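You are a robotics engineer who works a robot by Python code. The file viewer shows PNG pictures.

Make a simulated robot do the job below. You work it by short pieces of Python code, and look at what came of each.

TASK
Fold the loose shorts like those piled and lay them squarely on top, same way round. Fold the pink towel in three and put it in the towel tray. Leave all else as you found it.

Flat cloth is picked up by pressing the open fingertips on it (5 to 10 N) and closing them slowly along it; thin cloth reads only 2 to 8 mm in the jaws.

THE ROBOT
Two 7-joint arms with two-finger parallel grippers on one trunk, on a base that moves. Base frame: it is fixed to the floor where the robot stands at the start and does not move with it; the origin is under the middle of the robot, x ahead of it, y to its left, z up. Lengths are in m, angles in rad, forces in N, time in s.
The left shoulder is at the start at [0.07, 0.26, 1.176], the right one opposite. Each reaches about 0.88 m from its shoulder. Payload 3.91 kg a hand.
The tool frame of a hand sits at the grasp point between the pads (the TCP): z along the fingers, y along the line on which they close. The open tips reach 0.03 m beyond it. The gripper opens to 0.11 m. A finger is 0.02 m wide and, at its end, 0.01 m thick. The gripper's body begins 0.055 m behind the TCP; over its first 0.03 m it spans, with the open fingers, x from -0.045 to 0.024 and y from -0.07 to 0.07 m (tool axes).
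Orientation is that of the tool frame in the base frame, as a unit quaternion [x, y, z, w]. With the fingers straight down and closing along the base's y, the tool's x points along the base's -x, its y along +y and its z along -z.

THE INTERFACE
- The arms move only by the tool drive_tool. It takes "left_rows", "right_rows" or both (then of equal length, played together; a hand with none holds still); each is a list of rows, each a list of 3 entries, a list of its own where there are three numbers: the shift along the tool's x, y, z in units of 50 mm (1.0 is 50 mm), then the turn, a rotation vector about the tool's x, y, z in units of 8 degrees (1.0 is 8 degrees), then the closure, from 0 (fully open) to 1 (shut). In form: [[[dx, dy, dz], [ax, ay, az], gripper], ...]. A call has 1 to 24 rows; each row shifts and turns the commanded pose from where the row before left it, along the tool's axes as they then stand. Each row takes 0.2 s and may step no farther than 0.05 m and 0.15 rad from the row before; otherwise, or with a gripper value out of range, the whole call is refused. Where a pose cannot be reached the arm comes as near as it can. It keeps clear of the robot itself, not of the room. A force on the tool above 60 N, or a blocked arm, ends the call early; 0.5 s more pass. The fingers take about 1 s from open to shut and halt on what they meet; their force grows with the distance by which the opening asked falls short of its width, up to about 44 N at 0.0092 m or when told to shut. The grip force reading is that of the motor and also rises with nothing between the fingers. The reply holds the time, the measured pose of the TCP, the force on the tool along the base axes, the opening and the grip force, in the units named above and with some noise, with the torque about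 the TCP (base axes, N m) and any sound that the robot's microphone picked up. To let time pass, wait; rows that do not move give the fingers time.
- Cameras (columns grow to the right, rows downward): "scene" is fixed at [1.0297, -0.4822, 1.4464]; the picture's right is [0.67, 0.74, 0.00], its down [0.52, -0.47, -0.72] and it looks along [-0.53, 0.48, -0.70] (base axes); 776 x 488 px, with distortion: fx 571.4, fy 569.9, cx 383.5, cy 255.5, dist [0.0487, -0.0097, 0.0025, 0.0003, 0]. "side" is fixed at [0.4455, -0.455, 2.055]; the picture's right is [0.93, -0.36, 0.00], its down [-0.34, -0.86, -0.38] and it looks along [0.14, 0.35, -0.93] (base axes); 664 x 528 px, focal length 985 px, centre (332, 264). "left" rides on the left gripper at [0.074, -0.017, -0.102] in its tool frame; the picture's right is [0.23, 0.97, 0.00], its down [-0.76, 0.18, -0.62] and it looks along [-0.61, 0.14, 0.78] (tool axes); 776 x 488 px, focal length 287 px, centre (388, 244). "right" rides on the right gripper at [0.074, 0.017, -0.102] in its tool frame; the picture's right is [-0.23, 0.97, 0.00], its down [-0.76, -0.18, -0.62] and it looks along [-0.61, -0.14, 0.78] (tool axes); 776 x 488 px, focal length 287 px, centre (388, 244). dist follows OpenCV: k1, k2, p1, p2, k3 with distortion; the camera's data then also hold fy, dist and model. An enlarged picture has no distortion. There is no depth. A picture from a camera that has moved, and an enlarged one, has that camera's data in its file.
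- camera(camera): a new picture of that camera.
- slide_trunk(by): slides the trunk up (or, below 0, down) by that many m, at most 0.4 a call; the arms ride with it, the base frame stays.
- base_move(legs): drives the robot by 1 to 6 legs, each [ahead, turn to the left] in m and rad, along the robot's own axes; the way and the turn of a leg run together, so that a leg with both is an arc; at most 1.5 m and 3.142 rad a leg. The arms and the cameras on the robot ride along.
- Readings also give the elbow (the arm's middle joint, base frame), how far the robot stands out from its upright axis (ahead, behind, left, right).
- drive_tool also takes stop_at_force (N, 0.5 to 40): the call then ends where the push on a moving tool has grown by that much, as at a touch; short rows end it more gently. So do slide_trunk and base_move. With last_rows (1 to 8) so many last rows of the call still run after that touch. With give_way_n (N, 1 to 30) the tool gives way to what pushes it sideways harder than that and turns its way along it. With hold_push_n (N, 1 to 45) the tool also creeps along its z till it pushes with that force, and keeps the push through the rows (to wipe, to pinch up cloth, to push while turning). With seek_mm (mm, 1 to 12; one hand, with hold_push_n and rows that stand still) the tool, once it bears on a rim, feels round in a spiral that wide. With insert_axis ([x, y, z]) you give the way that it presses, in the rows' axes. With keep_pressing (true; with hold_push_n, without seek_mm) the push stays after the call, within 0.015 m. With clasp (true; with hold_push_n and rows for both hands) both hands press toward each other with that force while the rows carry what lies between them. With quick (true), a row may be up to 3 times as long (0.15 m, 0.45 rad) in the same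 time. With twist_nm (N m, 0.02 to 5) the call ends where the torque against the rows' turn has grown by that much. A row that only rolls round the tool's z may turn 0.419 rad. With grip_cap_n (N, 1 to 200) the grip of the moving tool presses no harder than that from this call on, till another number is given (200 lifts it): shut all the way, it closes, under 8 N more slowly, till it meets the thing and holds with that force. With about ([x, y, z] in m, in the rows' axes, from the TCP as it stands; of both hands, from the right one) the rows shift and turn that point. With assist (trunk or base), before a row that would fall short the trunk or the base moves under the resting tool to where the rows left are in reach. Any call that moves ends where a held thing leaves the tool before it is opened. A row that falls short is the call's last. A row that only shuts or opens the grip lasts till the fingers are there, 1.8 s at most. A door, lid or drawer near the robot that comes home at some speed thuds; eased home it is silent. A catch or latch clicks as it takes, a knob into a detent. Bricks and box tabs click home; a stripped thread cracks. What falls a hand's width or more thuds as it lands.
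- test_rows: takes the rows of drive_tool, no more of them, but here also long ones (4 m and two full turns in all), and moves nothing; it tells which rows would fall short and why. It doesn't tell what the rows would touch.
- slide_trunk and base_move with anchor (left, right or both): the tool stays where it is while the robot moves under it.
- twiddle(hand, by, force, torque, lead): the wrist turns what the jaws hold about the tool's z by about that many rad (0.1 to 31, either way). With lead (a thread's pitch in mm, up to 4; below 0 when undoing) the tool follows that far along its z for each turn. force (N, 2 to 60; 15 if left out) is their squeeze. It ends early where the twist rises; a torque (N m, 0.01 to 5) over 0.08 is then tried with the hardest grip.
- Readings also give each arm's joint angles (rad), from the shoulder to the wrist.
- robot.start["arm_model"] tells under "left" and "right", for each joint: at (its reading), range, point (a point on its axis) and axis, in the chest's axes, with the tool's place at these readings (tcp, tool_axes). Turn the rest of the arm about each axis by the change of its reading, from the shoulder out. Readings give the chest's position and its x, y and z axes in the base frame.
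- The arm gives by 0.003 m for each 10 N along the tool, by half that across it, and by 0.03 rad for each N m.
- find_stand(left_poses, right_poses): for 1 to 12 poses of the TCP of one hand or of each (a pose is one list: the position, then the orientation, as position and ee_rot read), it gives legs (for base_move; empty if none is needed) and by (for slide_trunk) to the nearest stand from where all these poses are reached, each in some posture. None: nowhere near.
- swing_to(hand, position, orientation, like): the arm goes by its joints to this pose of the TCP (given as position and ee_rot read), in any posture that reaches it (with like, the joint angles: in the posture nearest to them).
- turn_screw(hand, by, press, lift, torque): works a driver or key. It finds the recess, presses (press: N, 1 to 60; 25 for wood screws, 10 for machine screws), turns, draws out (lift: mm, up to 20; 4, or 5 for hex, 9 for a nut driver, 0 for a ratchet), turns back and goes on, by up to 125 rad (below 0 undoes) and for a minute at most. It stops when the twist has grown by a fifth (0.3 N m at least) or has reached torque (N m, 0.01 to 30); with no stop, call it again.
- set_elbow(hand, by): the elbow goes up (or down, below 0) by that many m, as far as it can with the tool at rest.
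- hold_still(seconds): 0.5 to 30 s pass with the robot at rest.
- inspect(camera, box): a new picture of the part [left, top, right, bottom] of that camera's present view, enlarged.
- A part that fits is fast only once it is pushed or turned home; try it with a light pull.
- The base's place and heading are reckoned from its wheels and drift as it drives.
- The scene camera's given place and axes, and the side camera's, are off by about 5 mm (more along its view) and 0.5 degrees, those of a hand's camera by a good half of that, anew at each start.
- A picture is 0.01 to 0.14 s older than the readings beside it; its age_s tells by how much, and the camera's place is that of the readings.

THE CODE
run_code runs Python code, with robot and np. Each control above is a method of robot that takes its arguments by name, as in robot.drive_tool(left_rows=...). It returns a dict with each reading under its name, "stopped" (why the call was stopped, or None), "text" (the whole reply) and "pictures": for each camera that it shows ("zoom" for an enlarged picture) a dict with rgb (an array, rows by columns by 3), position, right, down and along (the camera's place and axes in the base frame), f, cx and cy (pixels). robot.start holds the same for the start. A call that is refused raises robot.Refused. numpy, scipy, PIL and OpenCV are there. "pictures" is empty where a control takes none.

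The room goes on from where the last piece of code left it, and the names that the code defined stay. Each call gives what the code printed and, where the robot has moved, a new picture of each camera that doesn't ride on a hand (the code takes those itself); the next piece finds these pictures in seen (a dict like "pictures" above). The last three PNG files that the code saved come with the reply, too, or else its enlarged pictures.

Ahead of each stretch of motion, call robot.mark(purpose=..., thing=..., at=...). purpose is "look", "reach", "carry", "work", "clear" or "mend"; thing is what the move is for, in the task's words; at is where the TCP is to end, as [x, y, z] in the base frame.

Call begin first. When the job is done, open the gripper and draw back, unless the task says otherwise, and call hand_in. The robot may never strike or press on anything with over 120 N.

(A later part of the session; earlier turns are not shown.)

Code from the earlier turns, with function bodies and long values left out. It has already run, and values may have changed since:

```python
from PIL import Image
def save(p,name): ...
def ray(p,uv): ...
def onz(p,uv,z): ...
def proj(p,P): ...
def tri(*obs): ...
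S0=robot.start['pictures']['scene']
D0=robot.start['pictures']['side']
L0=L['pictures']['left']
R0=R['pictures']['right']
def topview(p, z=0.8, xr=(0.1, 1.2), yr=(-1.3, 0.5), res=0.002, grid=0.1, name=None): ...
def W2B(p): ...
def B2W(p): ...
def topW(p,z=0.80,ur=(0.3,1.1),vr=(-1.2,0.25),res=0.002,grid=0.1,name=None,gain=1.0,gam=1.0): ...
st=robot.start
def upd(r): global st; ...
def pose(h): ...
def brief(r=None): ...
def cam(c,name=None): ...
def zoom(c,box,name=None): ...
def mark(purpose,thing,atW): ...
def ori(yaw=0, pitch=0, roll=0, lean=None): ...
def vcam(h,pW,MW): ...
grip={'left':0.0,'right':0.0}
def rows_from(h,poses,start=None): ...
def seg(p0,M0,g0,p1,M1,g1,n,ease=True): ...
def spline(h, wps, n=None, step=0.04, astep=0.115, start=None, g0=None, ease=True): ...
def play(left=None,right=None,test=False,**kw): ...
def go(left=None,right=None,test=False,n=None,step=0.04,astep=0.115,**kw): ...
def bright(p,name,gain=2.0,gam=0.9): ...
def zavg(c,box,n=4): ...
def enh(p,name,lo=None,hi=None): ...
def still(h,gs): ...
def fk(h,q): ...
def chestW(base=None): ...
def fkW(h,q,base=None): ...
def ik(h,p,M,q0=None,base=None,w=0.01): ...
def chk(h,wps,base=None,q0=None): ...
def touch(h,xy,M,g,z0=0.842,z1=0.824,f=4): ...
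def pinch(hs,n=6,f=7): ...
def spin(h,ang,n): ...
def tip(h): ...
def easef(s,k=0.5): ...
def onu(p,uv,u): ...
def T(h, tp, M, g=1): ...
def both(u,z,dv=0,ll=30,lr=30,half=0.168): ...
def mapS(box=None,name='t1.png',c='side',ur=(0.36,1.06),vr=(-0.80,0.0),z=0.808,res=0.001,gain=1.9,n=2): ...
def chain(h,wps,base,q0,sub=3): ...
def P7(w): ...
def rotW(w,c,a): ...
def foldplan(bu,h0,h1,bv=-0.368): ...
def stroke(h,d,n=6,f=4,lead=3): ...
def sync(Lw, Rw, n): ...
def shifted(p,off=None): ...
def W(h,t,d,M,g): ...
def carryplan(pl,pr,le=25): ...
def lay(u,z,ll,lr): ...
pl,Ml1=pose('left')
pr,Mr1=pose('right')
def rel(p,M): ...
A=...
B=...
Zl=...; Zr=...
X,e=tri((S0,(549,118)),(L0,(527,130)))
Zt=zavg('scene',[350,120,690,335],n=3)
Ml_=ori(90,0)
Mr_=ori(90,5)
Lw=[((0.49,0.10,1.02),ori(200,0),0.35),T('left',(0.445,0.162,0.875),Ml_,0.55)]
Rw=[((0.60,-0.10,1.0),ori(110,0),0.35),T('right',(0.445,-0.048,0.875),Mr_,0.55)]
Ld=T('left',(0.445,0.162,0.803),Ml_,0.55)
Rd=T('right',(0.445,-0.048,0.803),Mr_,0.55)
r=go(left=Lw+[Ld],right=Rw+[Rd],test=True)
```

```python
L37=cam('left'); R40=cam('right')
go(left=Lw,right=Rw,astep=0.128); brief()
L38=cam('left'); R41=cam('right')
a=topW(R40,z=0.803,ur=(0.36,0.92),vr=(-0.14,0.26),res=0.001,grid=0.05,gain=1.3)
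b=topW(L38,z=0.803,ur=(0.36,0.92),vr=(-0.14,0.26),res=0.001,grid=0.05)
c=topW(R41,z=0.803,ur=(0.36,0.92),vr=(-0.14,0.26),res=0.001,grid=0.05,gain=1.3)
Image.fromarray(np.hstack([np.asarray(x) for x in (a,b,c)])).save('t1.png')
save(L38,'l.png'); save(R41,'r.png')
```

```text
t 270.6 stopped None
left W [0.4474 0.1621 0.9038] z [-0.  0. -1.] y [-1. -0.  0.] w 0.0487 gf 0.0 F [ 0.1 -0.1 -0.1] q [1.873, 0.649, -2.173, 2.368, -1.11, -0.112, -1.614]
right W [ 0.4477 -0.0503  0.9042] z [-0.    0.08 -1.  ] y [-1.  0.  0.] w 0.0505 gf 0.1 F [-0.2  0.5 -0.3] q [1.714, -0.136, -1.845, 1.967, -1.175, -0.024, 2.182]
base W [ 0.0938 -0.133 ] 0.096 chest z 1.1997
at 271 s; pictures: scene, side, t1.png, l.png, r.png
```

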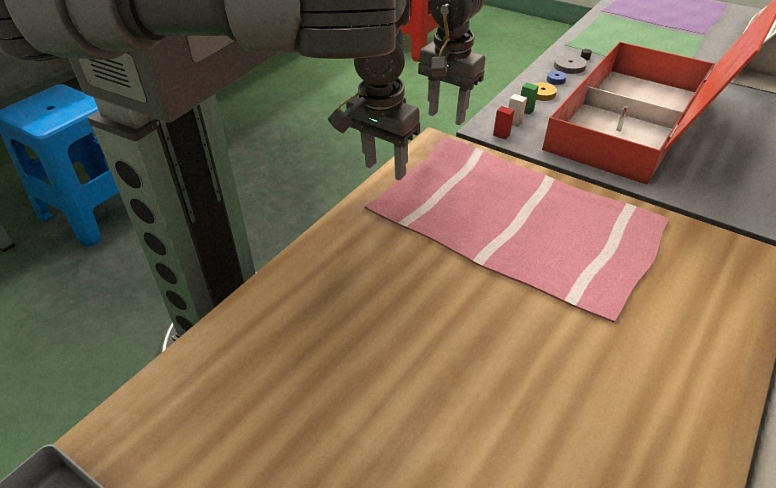

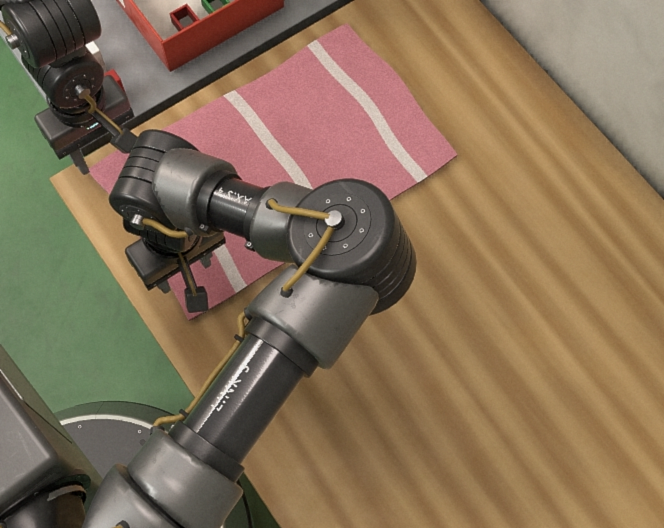

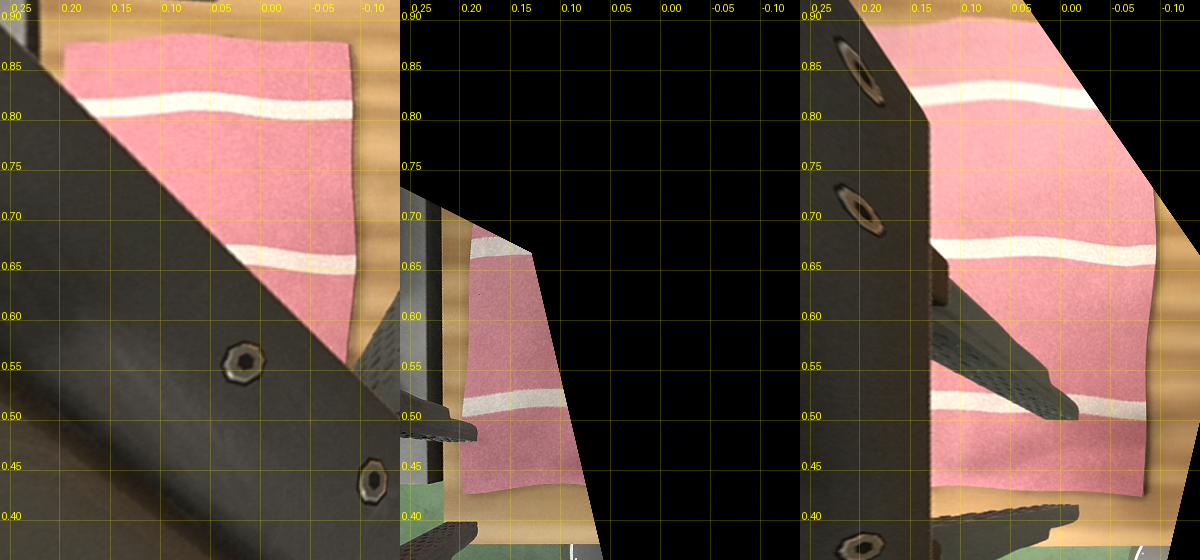

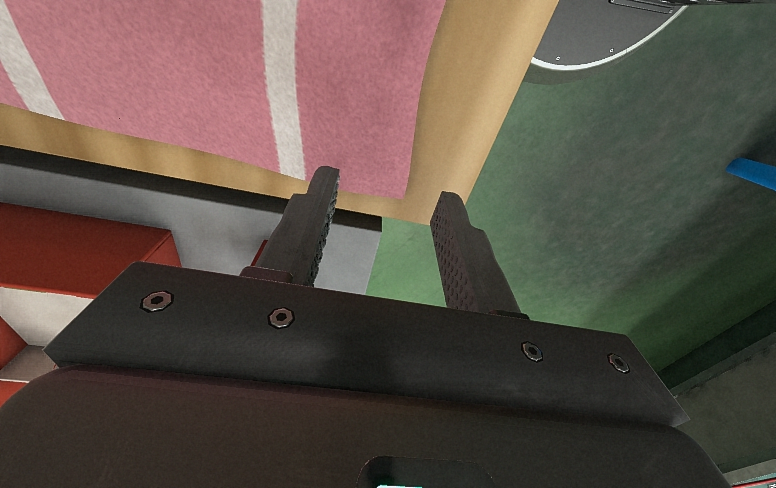

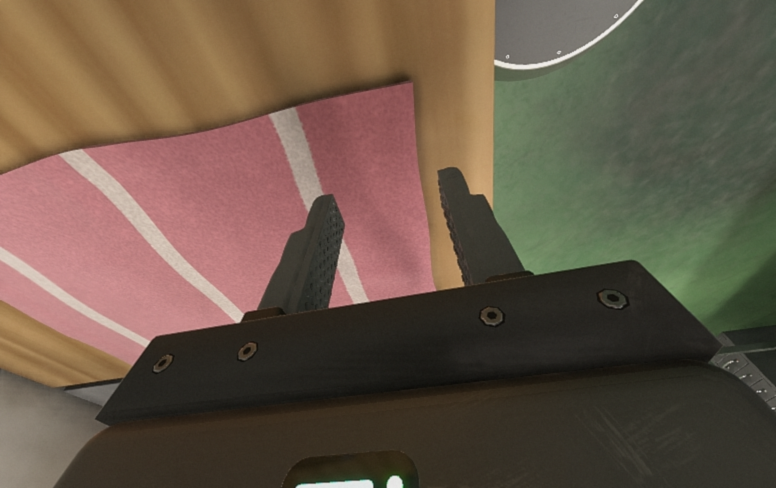

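```python
import inspect as _i
brief()
pl=cam('left','l.png'); pr=cam('right','r.png'); ps=cam('side','s.png')
```

```text
t 270.6 stopped None
left W [0.4474 0.1621 0.9038] z [-0.  0. -1.] y [-1. -0.  0.] w 0.0487 gf 0.0 F [ 0.1 -0.1 -0.1] q [1.873, 0.649, -2.173, 2.368, -1.11, -0.112, -1.614]
right W [ 0.4477 -0.0503  0.9042] z [-0.    0.08 -1.  ] y [-1.  0.  0.] w 0.0505 gf 0.1 F [-0.2  0.5 -0.3] q [1.714, -0.136, -1.845, 1.967, -1.175, -0.024, 2.182]
base W [ 0.0938 -0.133 ] 0.096 chest z 1.1997
at 271 s; pictures: l.png, r.png, s.png
```

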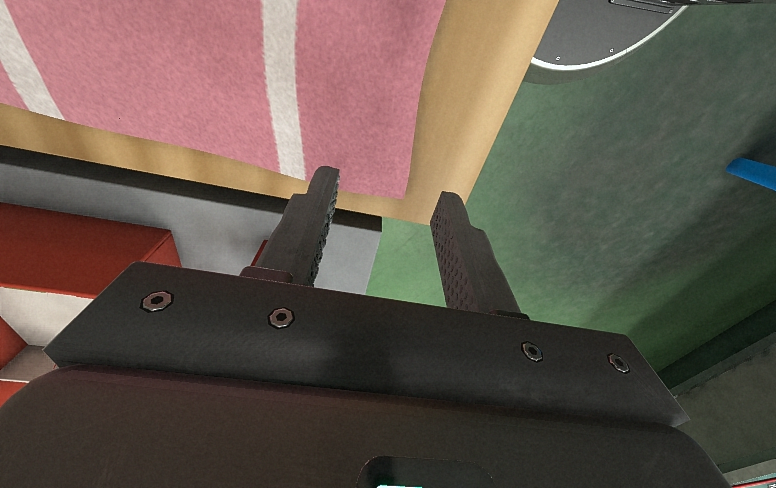

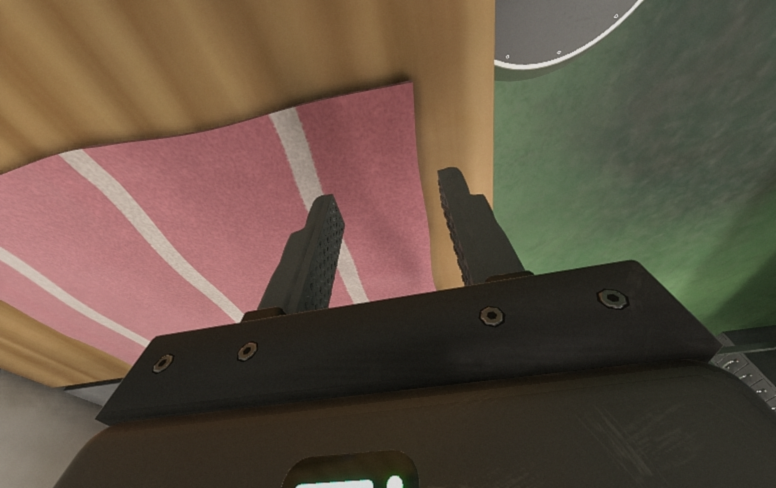

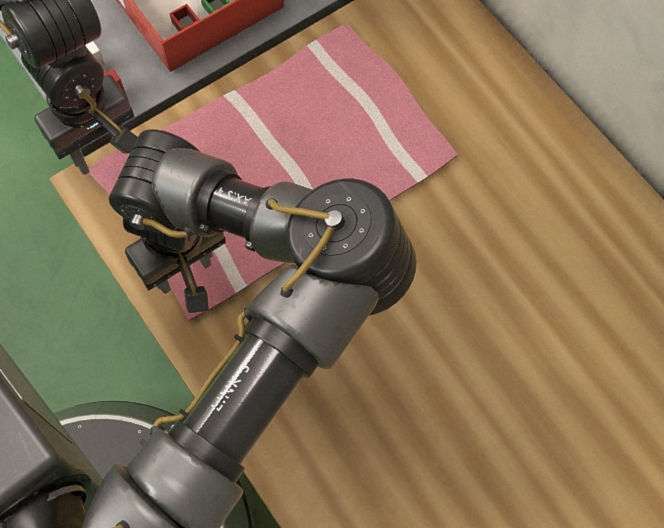

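```python
mark('reach','pink towel',[0.449,0.162,0.834])
r=go(left=[T('left',[0.449,0.162,0.8075],Ml_,0.55)],right=[T('right',[0.448,-0.049,0.8075],Mr_,0.55)],n=5)
brief()
g=0.55
G=[g,g,g,g,g+.1,g+.2,0.8,1,1,1]
mark('work','pink towel',[0.449,0.162,0.832])
r=upd(robot.drive_tool(left_rows=still('left',G),right_rows=still('right',G),hold_push_n=5.5))
grip['left']=grip['right']=1.0
brief()
pl=cam('left','l.png'); pr=cam('right','r.png')
```

```text
t 272.1 stopped None
left W [0.4496 0.162  0.8373] z [-0.   -0.01 -1.  ] y [-1. -0.  0.] w 0.0487 gf 0.1 F [-0.1 -0.2 -0.3] q [1.677, 0.651, -2.164, 2.264, -1.091, -0.258, -1.712]
right W [ 0.4474 -0.0518  0.8374] z [ 0.    0.09 -1.  ] y [-1.  0. -0.] w 0.0505 gf 0.0 F [-0.   0.4 -0.2] q [1.597, -0.157, -1.967, 1.895, -1.108, -0.147, 2.115]
base W [ 0.0938 -0.133 ] 0.096 chest z 1.1964
t 284.4 stopped None
left W [0.4491 0.1618 0.8341] z [ 0.01 -0.   -1.  ] y [-1.   -0.   -0.01] w 0.0069 gf 23.3 F [ 1.2 -1.6  5.1] q [1.665, 0.648, -2.164, 2.26, -1.094, -0.274, -1.709]
right W [ 0.4483 -0.0506  0.8336] z [ 0.    0.09 -1.  ] y [-1.  0. -0.] w 0.0087 gf 22.4 F [1.6 1.5 5.5] q [1.587, -0.159, -1.97, 1.883, -1.107, -0.154, 2.103]
base W [ 0.0938 -0.133 ] 0.096 chest z 1.1964
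at 284 s; pictures: scene, side, l.png, r.png
```

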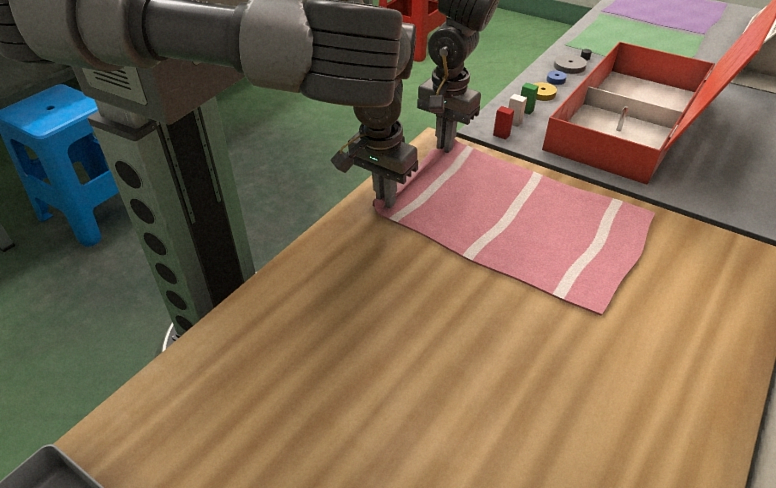

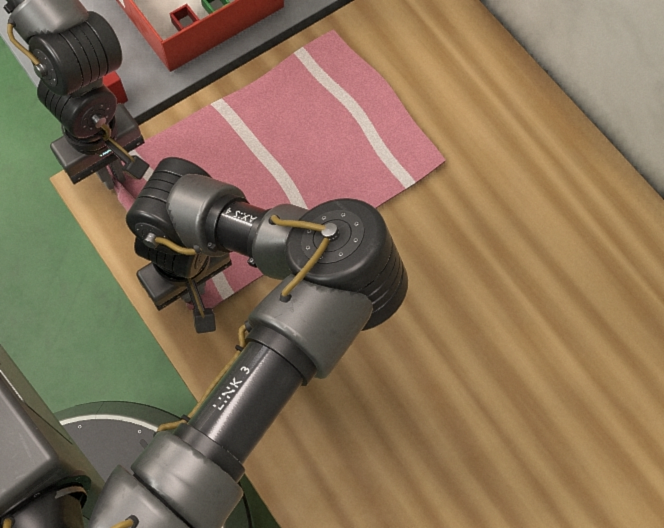

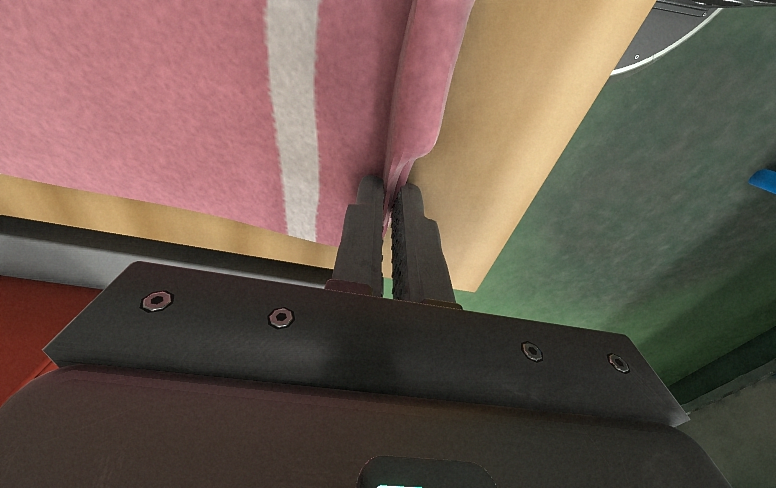

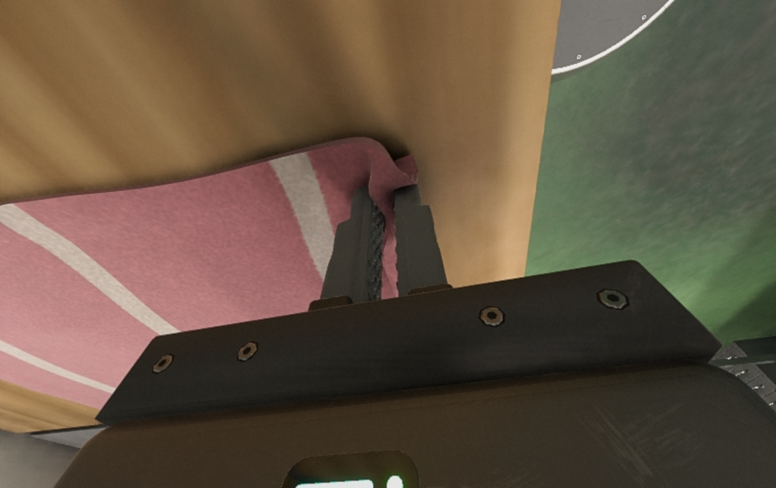

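```python
a=topW(seen['scene'],0.804,(0.36,0.95),(-0.16,0.26),res=0.001,grid=0.05)
b=topW(seen['side'],0.804,(0.36,0.95),(-0.16,0.26),res=0.001,grid=0.05)
c=topW(pl,0.804,(0.36,0.95),(-0.16,0.26),res=0.001,grid=0.05)
d=topW(pr,0.804,(0.36,0.95),(-0.16,0.26),res=0.001,grid=0.05)
I=Image.new('RGB',(a.width*4,a.height))
for i,x in enumerate((a,b,c,d)): I.paste(x,(i*a.width,0))
I.save('top.png')
z=robot.inspect(camera='scene',box=[350,110,510,250])['pictures']['zoom']; save(z,'z.png')
```

```text
at 284 s; pictures: top.png, z.png
```

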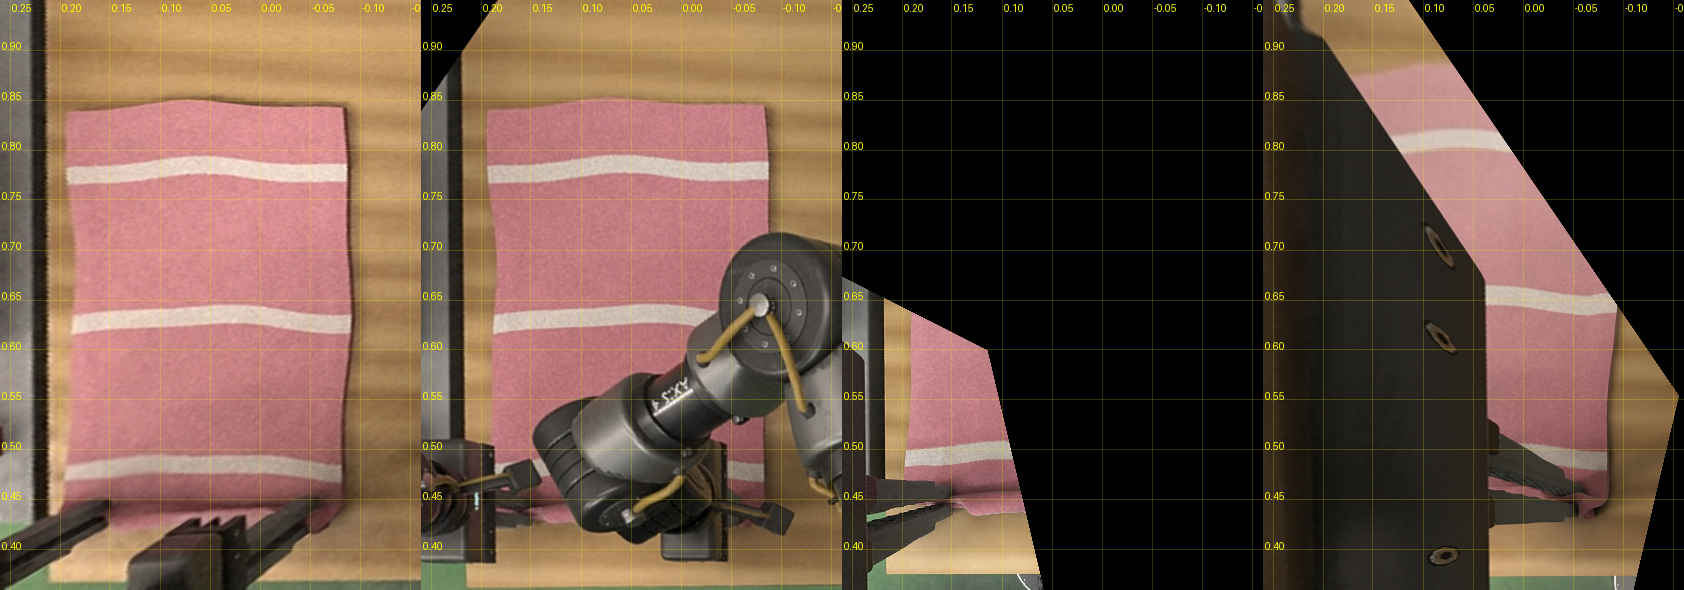

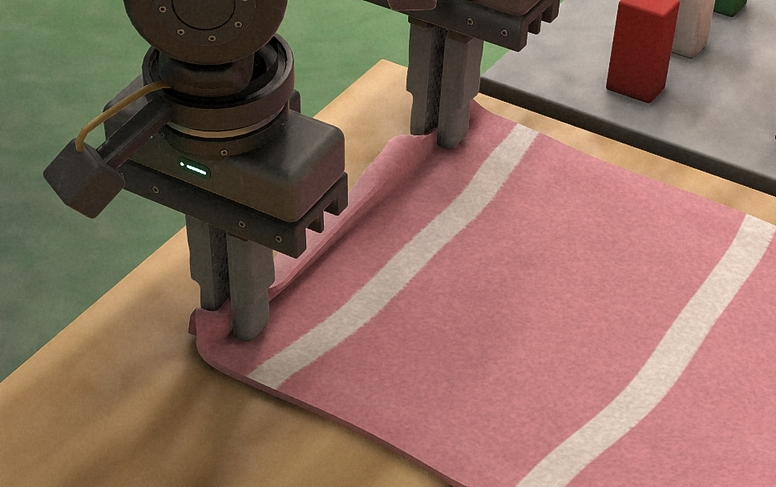

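```python
def fold1(tl):
    pts=[(0.470,0.845,0),(0.515,0.892,0.1),(0.570,0.903,0.4),(0.622,0.872,0.8),(0.648,0.825,1.0)]
    L=[T('left',[u,0.162-0.004*f,z],ori(90,-4*f,lean=(180,tl*f)) if False else ori(90,0,lean=(180,tl*f))) for u,z,f in pts]
    R=[T('right',[u,-0.048-0.002*f,z],ori(90,5,lean=(180,tl*f))) for u,z,f in pts]
    return L,R
for tl in (20,30):
    L,R=fold1(tl); P=sync(L,R,16); play(**P,test=True)
    chk('left',L[-2:]); chk('right',R[-2:])
print(tip('left'),tip('right'))
```

```text
every row is in reach
left [0.63  0.159 0.901] q [ 1.8   0.29 -2.26  1.31 -1.2   0.58 -2.27] err 0.000 0.00 elbow [0.5  0.25 1.26]
left [0.658 0.158 0.853] q [ 1.67  0.11 -2.46  0.96 -1.14  0.81 -2.41] err 0.000 0.00 elbow [0.52 0.19 1.21]
right [ 0.63  -0.052  0.901] q [ 1.76 -0.19 -2.21  1.1  -0.96  0.74  1.5 ] err 0.000 0.00 elbow [ 0.54 -0.26  1.25]
right [ 0.658 -0.053  0.853] q [ 1.63 -0.31 -2.47  0.77 -0.82  1.01  1.44] err 0.000 0.00 elbow [ 0.53 -0.22  1.19]
left hand would fall short: row 15, 16 (row 15: joint 3, 5 at its end (1 is at the shoulder); short by 0.016 m and 0.035 rad; the last pose is in reach with the trunk moved by 0.05 m; with assist the robot looks for a place from which the rows are in reach)
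right hand would fall short: row 15, 16 (row 15: joint 3 at its end (1 is at the shoulder); short by 0.015 m and 0.017 rad; the last pose is in reach with the trunk moved by -0.3 m; with assist the robot looks for a place from which the rows are in reach)
left [0.634 0.159 0.899] q [ 1.8   0.13 -2.52  1.14 -1.12  0.9  -2.34] err 0.000 0.00 elbow [0.51 0.2  1.26]
left [0.663 0.158 0.851] q [ 1.56 -0.01 -2.52  0.63 -1.42  0.97 -2.74] err 0.011 0.08 elbow [0.52 0.15 1.17]
right [ 0.634 -0.052  0.899] q [ 1.76 -0.26 -2.42  0.97 -0.76  1.04  1.57] err 0.000 0.00 elbow [ 0.54 -0.24  1.24]
right [ 0.663 -0.053  0.851] q [ 1.56 -0.33 -2.52  0.61 -0.87  1.21  1.36] err 0.010 0.07 elbow [ 0.53 -0.21  1.17]
[0.4493 0.1618 0.8041] [ 0.4484 -0.0479  0.8037]
at 284 s; pictures: scene, side
```

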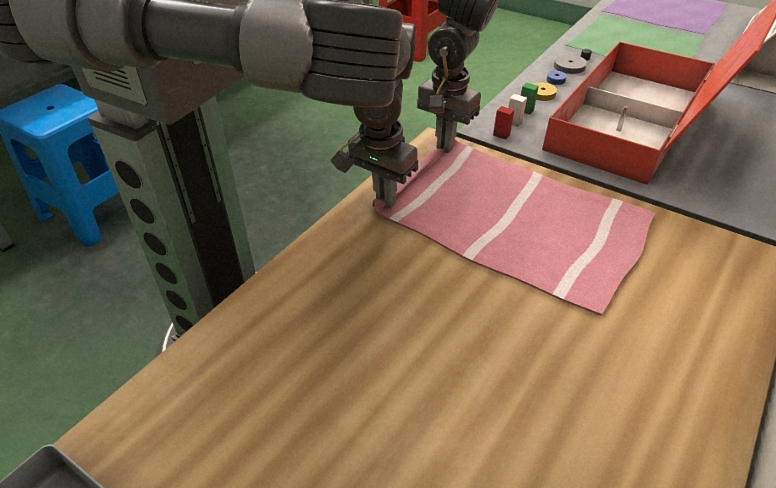

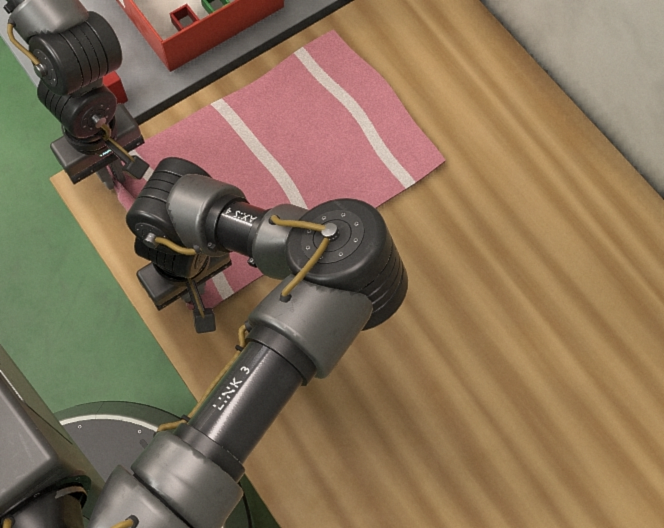

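```python
L,R=fold1(20); P=sync(L,R,16)
mark('work','pink towel',L[-1][0])
r=play(**P); brief()
pl=cam('left','l.png'); pr=cam('right','r.png')
z=robot.inspect(camera='scene',box=[400,120,670,330])['pictures']['zoom']; save(z,'z.png')
```

```text
t 288.3 stopped None
left W [0.6577 0.1574 0.8499] z [-0.35 -0.   -0.94] y [-0.94  0.    0.35] w 0.0063 gf 21.0 F [-0.4 -0.2  0.6] q [1.628, 0.11, -2.384, 0.892, -1.243, 0.763, -2.499]
right W [ 0.6566 -0.0521  0.85  ] z [-0.34  0.09 -0.94] y [-0.94 -0.01  0.34] w 0.0076 gf 17.9 F [-0.4 -0.2 -0.6] q [1.557, -0.346, -2.391, 0.613, -1.058, 0.984, 1.218]
base W [ 0.0938 -0.133 ] 0.096 chest z 1.1993
at 288 s; pictures: scene, side, l.png, r.png, z.png
```

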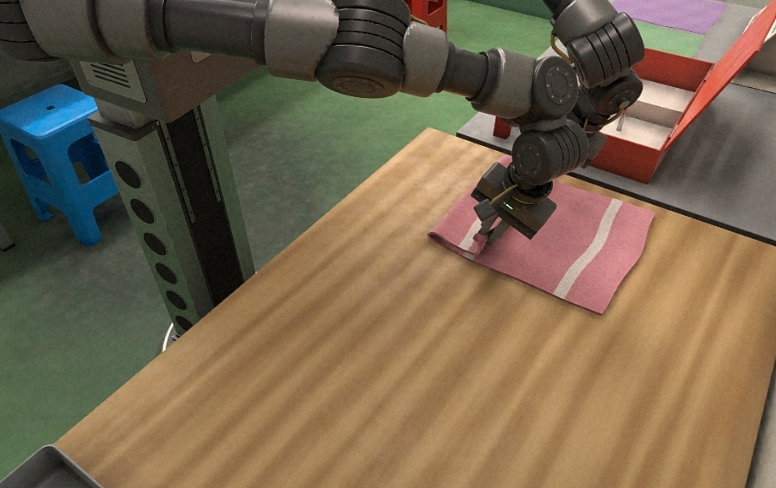

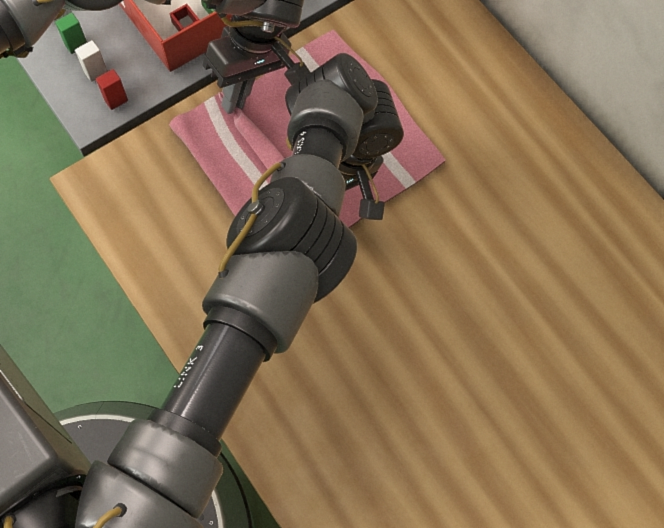

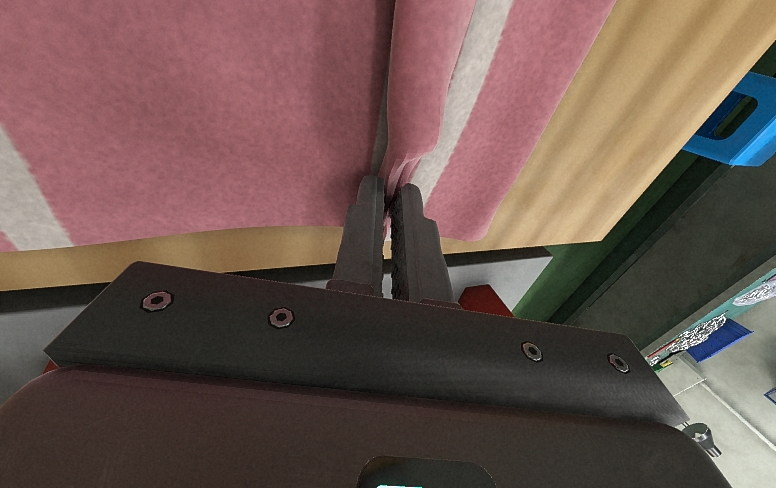

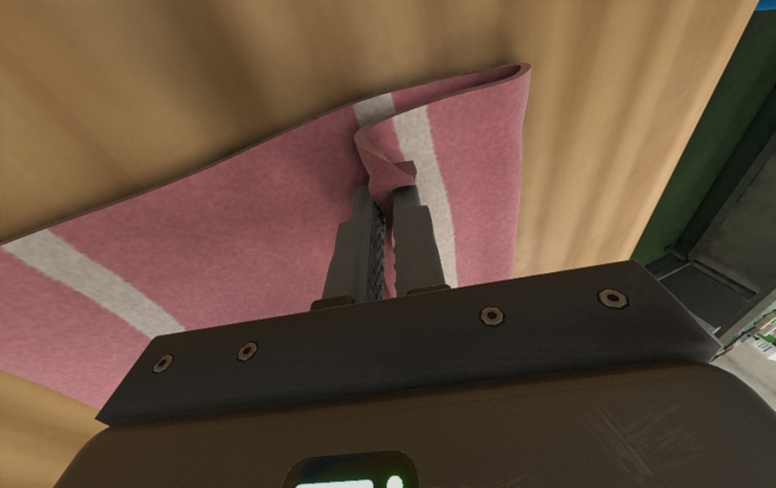

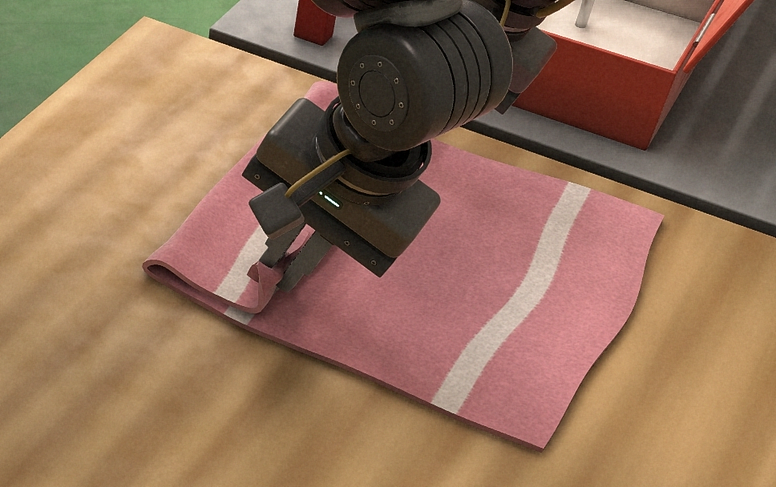

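```python
a=topW(seen['scene'],0.810,(0.46,0.95),(-0.16,0.26),res=0.001,grid=0.05)
b=topW(seen['side'],0.810,(0.46,0.95),(-0.16,0.26),res=0.001,grid=0.05)
c=topW(pl,0.812,(0.46,0.95),(-0.16,0.26),res=0.001,grid=0.05)
d=topW(pr,0.810,(0.46,0.95),(-0.16,0.26),res=0.001,grid=0.05)
I=Image.new('RGB',(a.width*4,a.height))
for i,x in enumerate((a,b,c,d)): I.paste(x,(i*a.width,0))
I.save('top.png')
z=robot.inspect(camera='right',box=[320,90,480,230])['pictures']['zoom']; save(z,'z.png')
z2=robot.inspect(camera='left',box=[320,100,480,250])['pictures']['zoom']; save(z2,'z2.png')
print(tip('left'),tip('right'))
```

```text
[0.6474 0.1574 0.8217] [ 0.6465 -0.0495  0.8219]
at 288 s; pictures: top.png, z.png, z2.png
```

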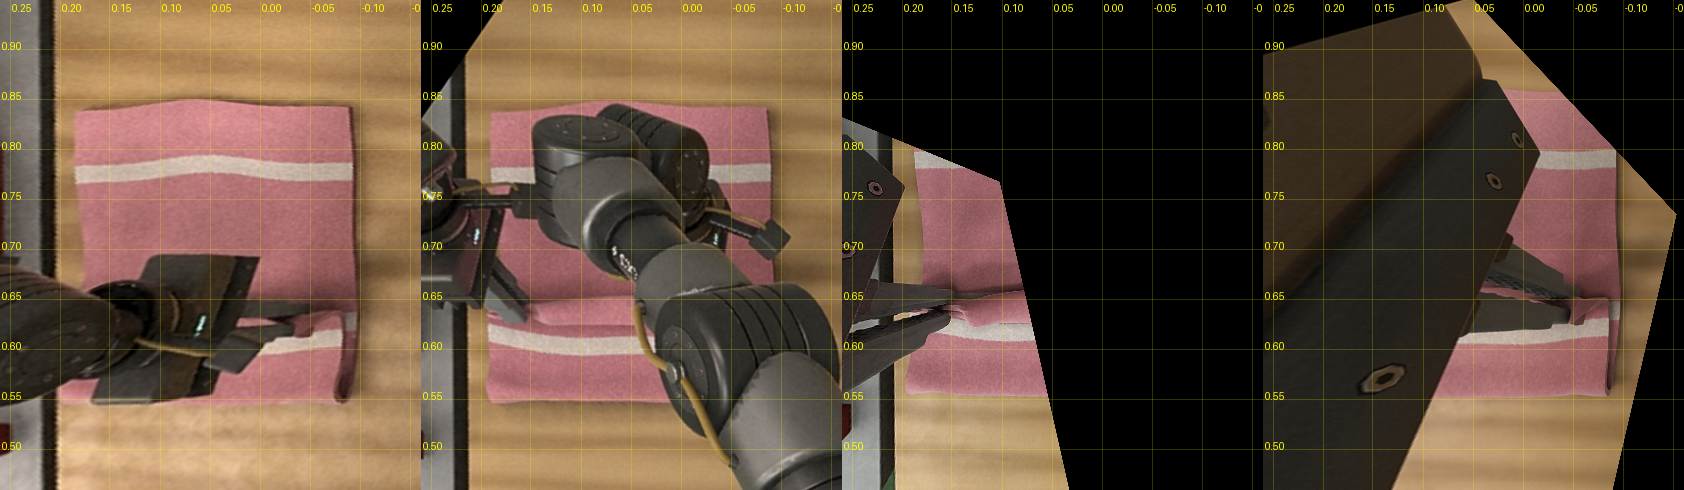

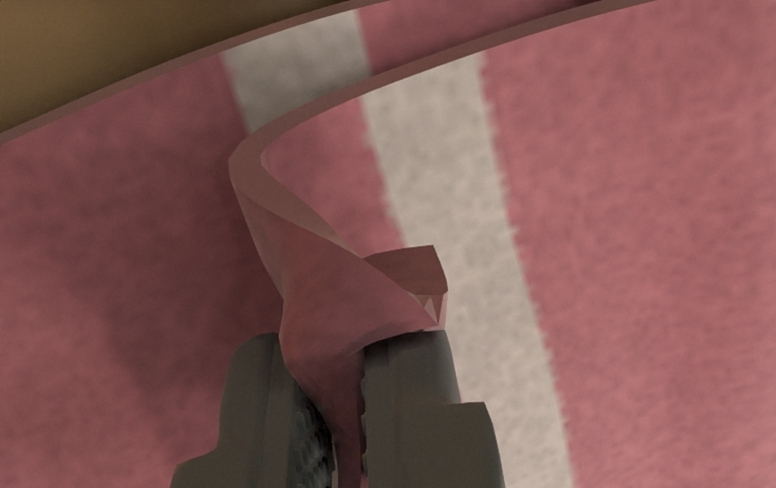

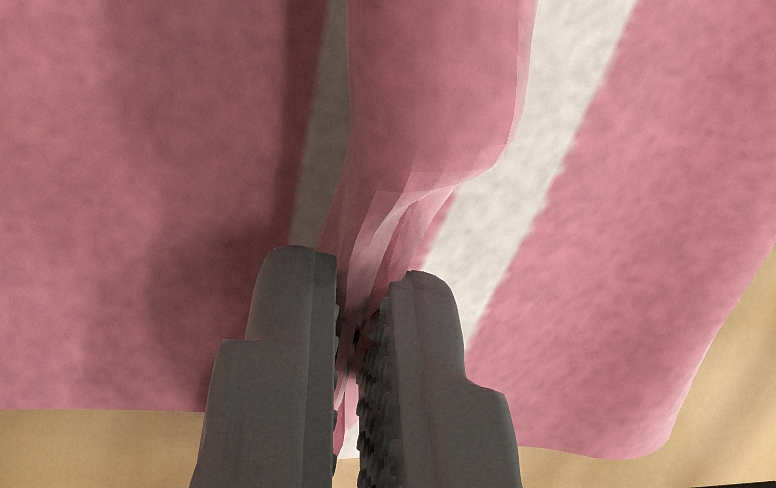

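```python
def rel1():
    pts=[(0.652,0.8235,17,0.70,0),(0.688,0.824,0,0.68,0),(0.728,0.827,-12,0.68,0.2),(0.738,0.85,-8,0.6,0.6),(0.733,0.878,0,0.55,1)]
    L=[T('left',[u,0.1575-0.009*f,z],ori(90,8*f,lean=(180,tl)),g) for u,z,tl,g,f in pts]
    R=[T('right',[u,-0.0495-0.014*f,z],ori(90,5+3*f,lean=(180,tl)),g) for u,z,tl,g,f in pts]
    return L,R
L,R=rel1()
P=sync(L,R,14); play(**P,test=True)
for h,w in (('left',L),('right',R)): chk(h,w)
B=(0.194,-0.123,0.096,1.2)
print('far')
chk('left',[T('left',[0.833,0.158,0.804],ori(90,8)),T('left',[0.73,0.158,0.90],ori(90,8,lean=(0,10))),T('left',[0.63,0.158,0.825],ori(90,4,lean=(0,25))),T('left',[0.6,0.158,0.804],ori(90,0))],base=B)
chk('right',[T('right',[0.833,-0.054,0.804],ori(90,8)),T('right',[0.73,-0.054,0.90],ori(90,8,lean=(0,10))),T('right',[0.63,-0.054,0.825],ori(90,5,lean=(0,25))),T('right',[0.6,-0.054,0.804],ori(90,5))],base=B)
for p,M,g in P['left']: print((p+0.03*M[:,2]).round(3),round(g,2))
```

```text
every row is in reach
left [0.661 0.158 0.852] q [ 1.65  0.16 -2.32  0.98 -1.21  0.66 -2.44] err 0.000 0.00 elbow [0.51 0.21 1.21]
left [0.688 0.158 0.854] q [ 1.69  0.32 -2.2   1.26 -1.03  0.28 -2.25] err 0.000 0.00 elbow [0.5  0.26 1.22]
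left [0.722 0.155 0.856] q [ 1.69  0.34 -2.19  1.32 -0.93  0.06 -2.2 ] err 0.000 0.00 elbow [0.5  0.27 1.22]
left [0.734 0.15  0.88 ] q [ 1.72  0.24 -2.21  1.18 -1.03  0.2  -2.23] err 0.000 0.00 elbow [0.51 0.23 1.24]
left [0.733 0.144 0.908] q [ 1.75  0.1  -2.3   0.99 -1.16  0.43 -2.33] err 0.000 0.00 elbow [0.51 0.18 1.25]
right [ 0.661 -0.052  0.852] q [ 1.57 -0.32 -2.32  0.67 -1.08  0.87  1.23] err 0.000 0.00 elbow [ 0.53 -0.21  1.18]
right [ 0.688 -0.052  0.854] q [ 1.64 -0.2  -2.19  0.99 -0.96  0.41  1.4 ] err 0.000 0.00 elbow [ 0.55 -0.25  1.21]
right [ 0.722 -0.055  0.856] q [ 1.66 -0.17 -2.2   1.07 -0.89  0.18  1.44] err 0.000 0.00 elbow [ 0.55 -0.26  1.21]
right [ 0.734 -0.061  0.879] q [ 1.69 -0.16 -2.2   0.99 -0.9   0.33  1.37] err 0.000 0.00 elbow [ 0.55 -0.27  1.22]
right [ 0.733 -0.068  0.908] q [ 1.72 -0.18 -2.23  0.88 -0.94  0.58  1.31] err 0.000 0.00 elbow [ 0.55 -0.26  1.24]
far
left [0.833 0.154 0.834] q [ 1.6   0.06 -2.35  0.85 -1.07  0.41 -2.34] err 0.000 0.00 elbow [0.62 0.18 1.19]
left [0.725 0.154 0.929] q [ 1.92  0.37 -2.21  1.81 -1.1  -0.01 -1.85] err 0.000 0.00 elbow [0.57 0.29 1.31]
left [0.617 0.156 0.852] q [ 1.73  0.46 -2.31  2.29 -1.05 -0.73 -1.5 ] err 0.000 0.00 elbow [0.57 0.32 1.24]
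left [0.6   0.158 0.834] q [ 1.73  0.53 -2.25  2.07 -0.98 -0.15 -1.79] err 0.000 0.00 elbow [0.56 0.35 1.23]
right [ 0.833 -0.058  0.834] q [ 1.56 -0.22 -2.29  0.72 -0.89  0.56  1.26] err 0.000 0.00 elbow [ 0.64 -0.23  1.18]
right [ 0.725 -0.058  0.929] q [ 1.86 -0.02 -2.07  1.63 -0.95  0.06  1.74] err 0.000 0.00 elbow [ 0.65 -0.31  1.29]
right [ 0.617 -0.057  0.852] q [ 1.75 -0.29 -2.18  1.95 -1.12 -0.45  2.29] err 0.000 0.00 elbow [ 0.63 -0.21  1.25]
right [ 0.6   -0.057  0.834] q [ 1.67 -0.11 -2.1   1.79 -0.94 -0.05  1.97] err 0.000 0.00 elbow [ 0.65 -0.27  1.22]
[0.65  0.157 0.823] 0.79
[0.655 0.158 0.824] 0.7
[0.66  0.158 0.824] 0.69
[0.667 0.158 0.824] 0.69
[0.675 0.158 0.824] 0.69
[0.685 0.158 0.824] 0.68
[0.696 0.158 0.824] 0.68
[0.71  0.157 0.825] 0.68
[0.724 0.156 0.826] 0.68
[0.734 0.154 0.835] 0.64
[0.738 0.152 0.853] 0.6
[0.736 0.15  0.864] 0.58
[0.735 0.149 0.872] 0.56
[0.733 0.148 0.878] 0.55
at 288 s; pictures: scene, side
```

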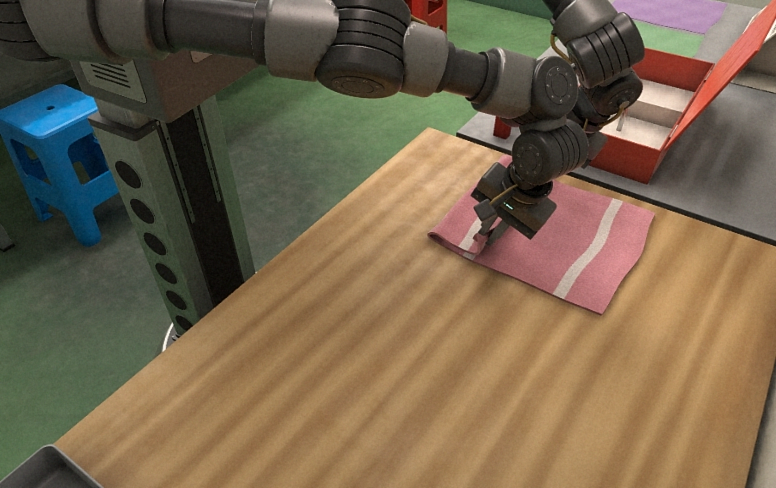

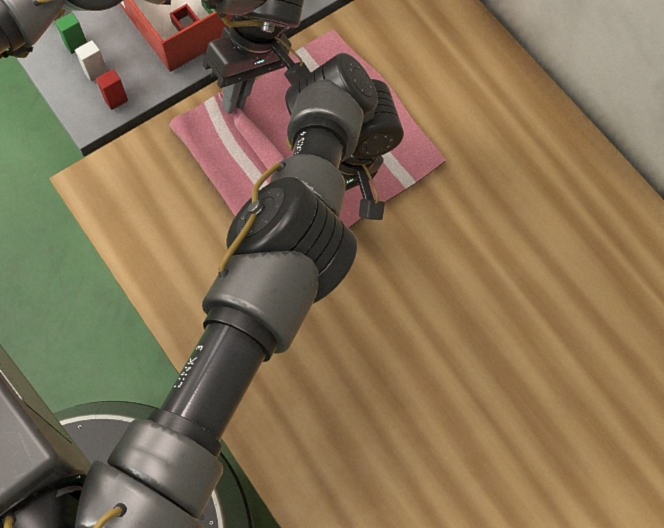

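```python
mark('clear','pink towel',L[-1][0])
P=sync(L,R,13)
for h in P:
    p,M=pose(h); P[h]=[(p,M,0.74)]+[(a,b,min(g,0.72)) for a,b,g in P[h]]
r=play(**P); brief()
pl=cam('left','l.png'); pr=cam('right','r.png')
z=robot.inspect(camera='scene',box=[400,120,670,330])['pictures']['zoom']; save(z,'z.png')
```

```text
t 292.0 stopped None
left W [0.7333 0.1449 0.9074] z [ 0.    0.13 -0.99] y [-1.  0. -0.] w 0.0483 gf 0.0 F [0.1 0.1 0.2] q [1.738, 0.113, -2.255, 0.974, -1.194, 0.405, -2.356]
right W [ 0.7342 -0.068   0.9068] z [-0.01  0.14 -0.99] y [-1.    0.    0.01] w 0.0505 gf 0.1 F [-0.2  0.7 -0.8] q [1.681, -0.183, -2.15, 0.798, -1.049, 0.552, 1.21]
base W [ 0.0938 -0.133 ] 0.096 chest z 1.2002
at 292 s; pictures: scene, side, l.png, r.png, z.png
```

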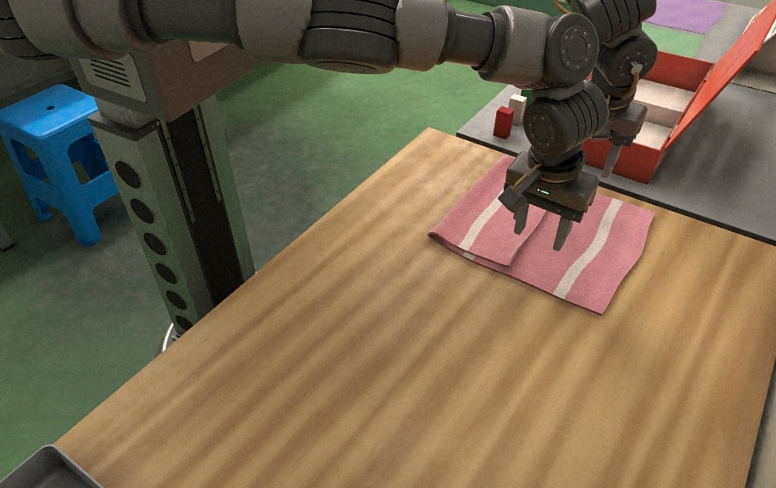

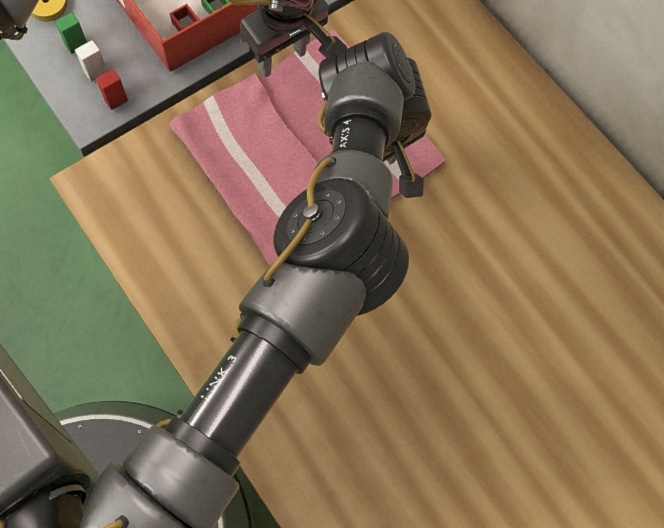

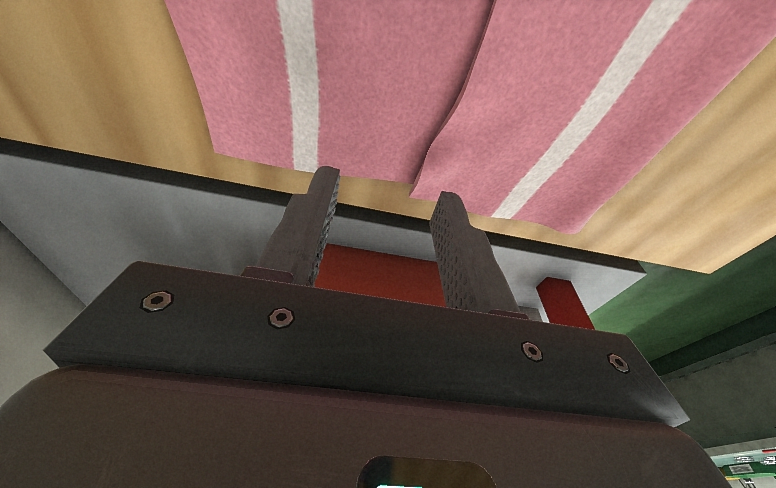

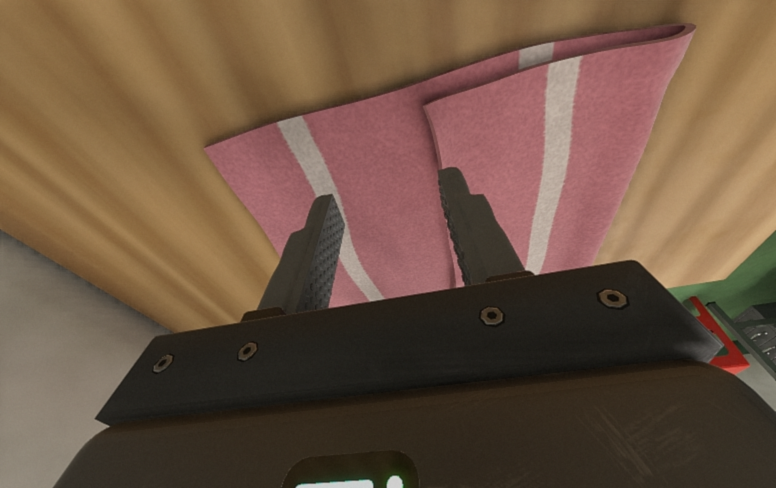

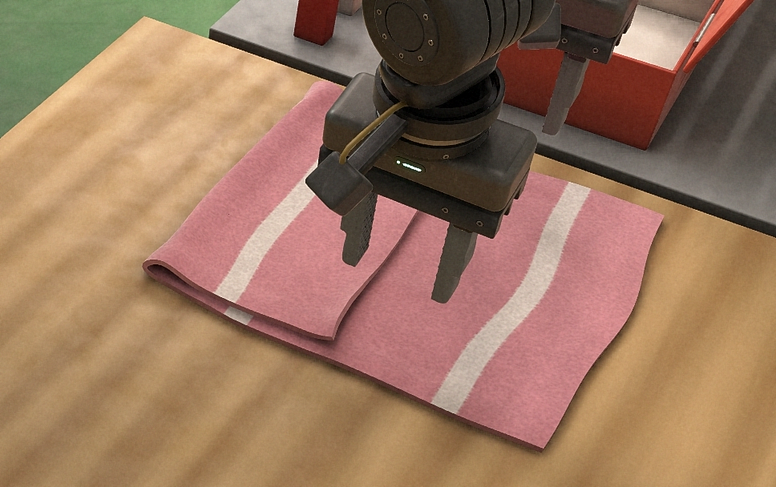

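```python
mark('reach','pink towel',[0.833,0.155,0.907])
r=upd(robot.base_move(legs=[[0.10,0]])); brief()
pl=cam('left','l.png'); pr=cam('right','r.png'); sc=cam('scene')
a=topW(sc,0.804,(0.5,0.95),(-0.16,0.26),res=0.001,grid=0.05)
c=topW(pl,0.804,(0.5,0.95),(-0.16,0.26),res=0.001,grid=0.05)
d=topW(pr,0.804,(0.5,0.95),(-0.16,0.26),res=0.001,grid=0.05)
I=Image.new('RGB',(a.width*3,a.height))
for i,x in enumerate((a,c,d)): I.paste(x,(i*a.width,0))
I.save('top.png'); print(tip('left'),tip('right'))
```

```text
t 293.8 stopped None
left W [0.8333 0.1552 0.9073] z [ 0.    0.13 -0.99] y [-1. -0. -0.] w 0.0483 gf 0.0 F [-0.1 -0.3  0.2] q [1.738, 0.113, -2.255, 0.972, -1.194, 0.405, -2.356]
right W [ 0.8348 -0.0575  0.9065] z [-0.01  0.14 -0.99] y [-1.   -0.    0.01] w 0.0505 gf 0.2 F [-0.6  0.2 -0.5] q [1.681, -0.185, -2.15, 0.799, -1.049, 0.548, 1.211]
base W [ 0.1981 -0.1249] 0.094 chest z 1.2001
[0.8334 0.1592 0.8776] [ 0.8346 -0.0534  0.8768]
at 294 s; pictures: scene, side, l.png, r.png, top.png
```

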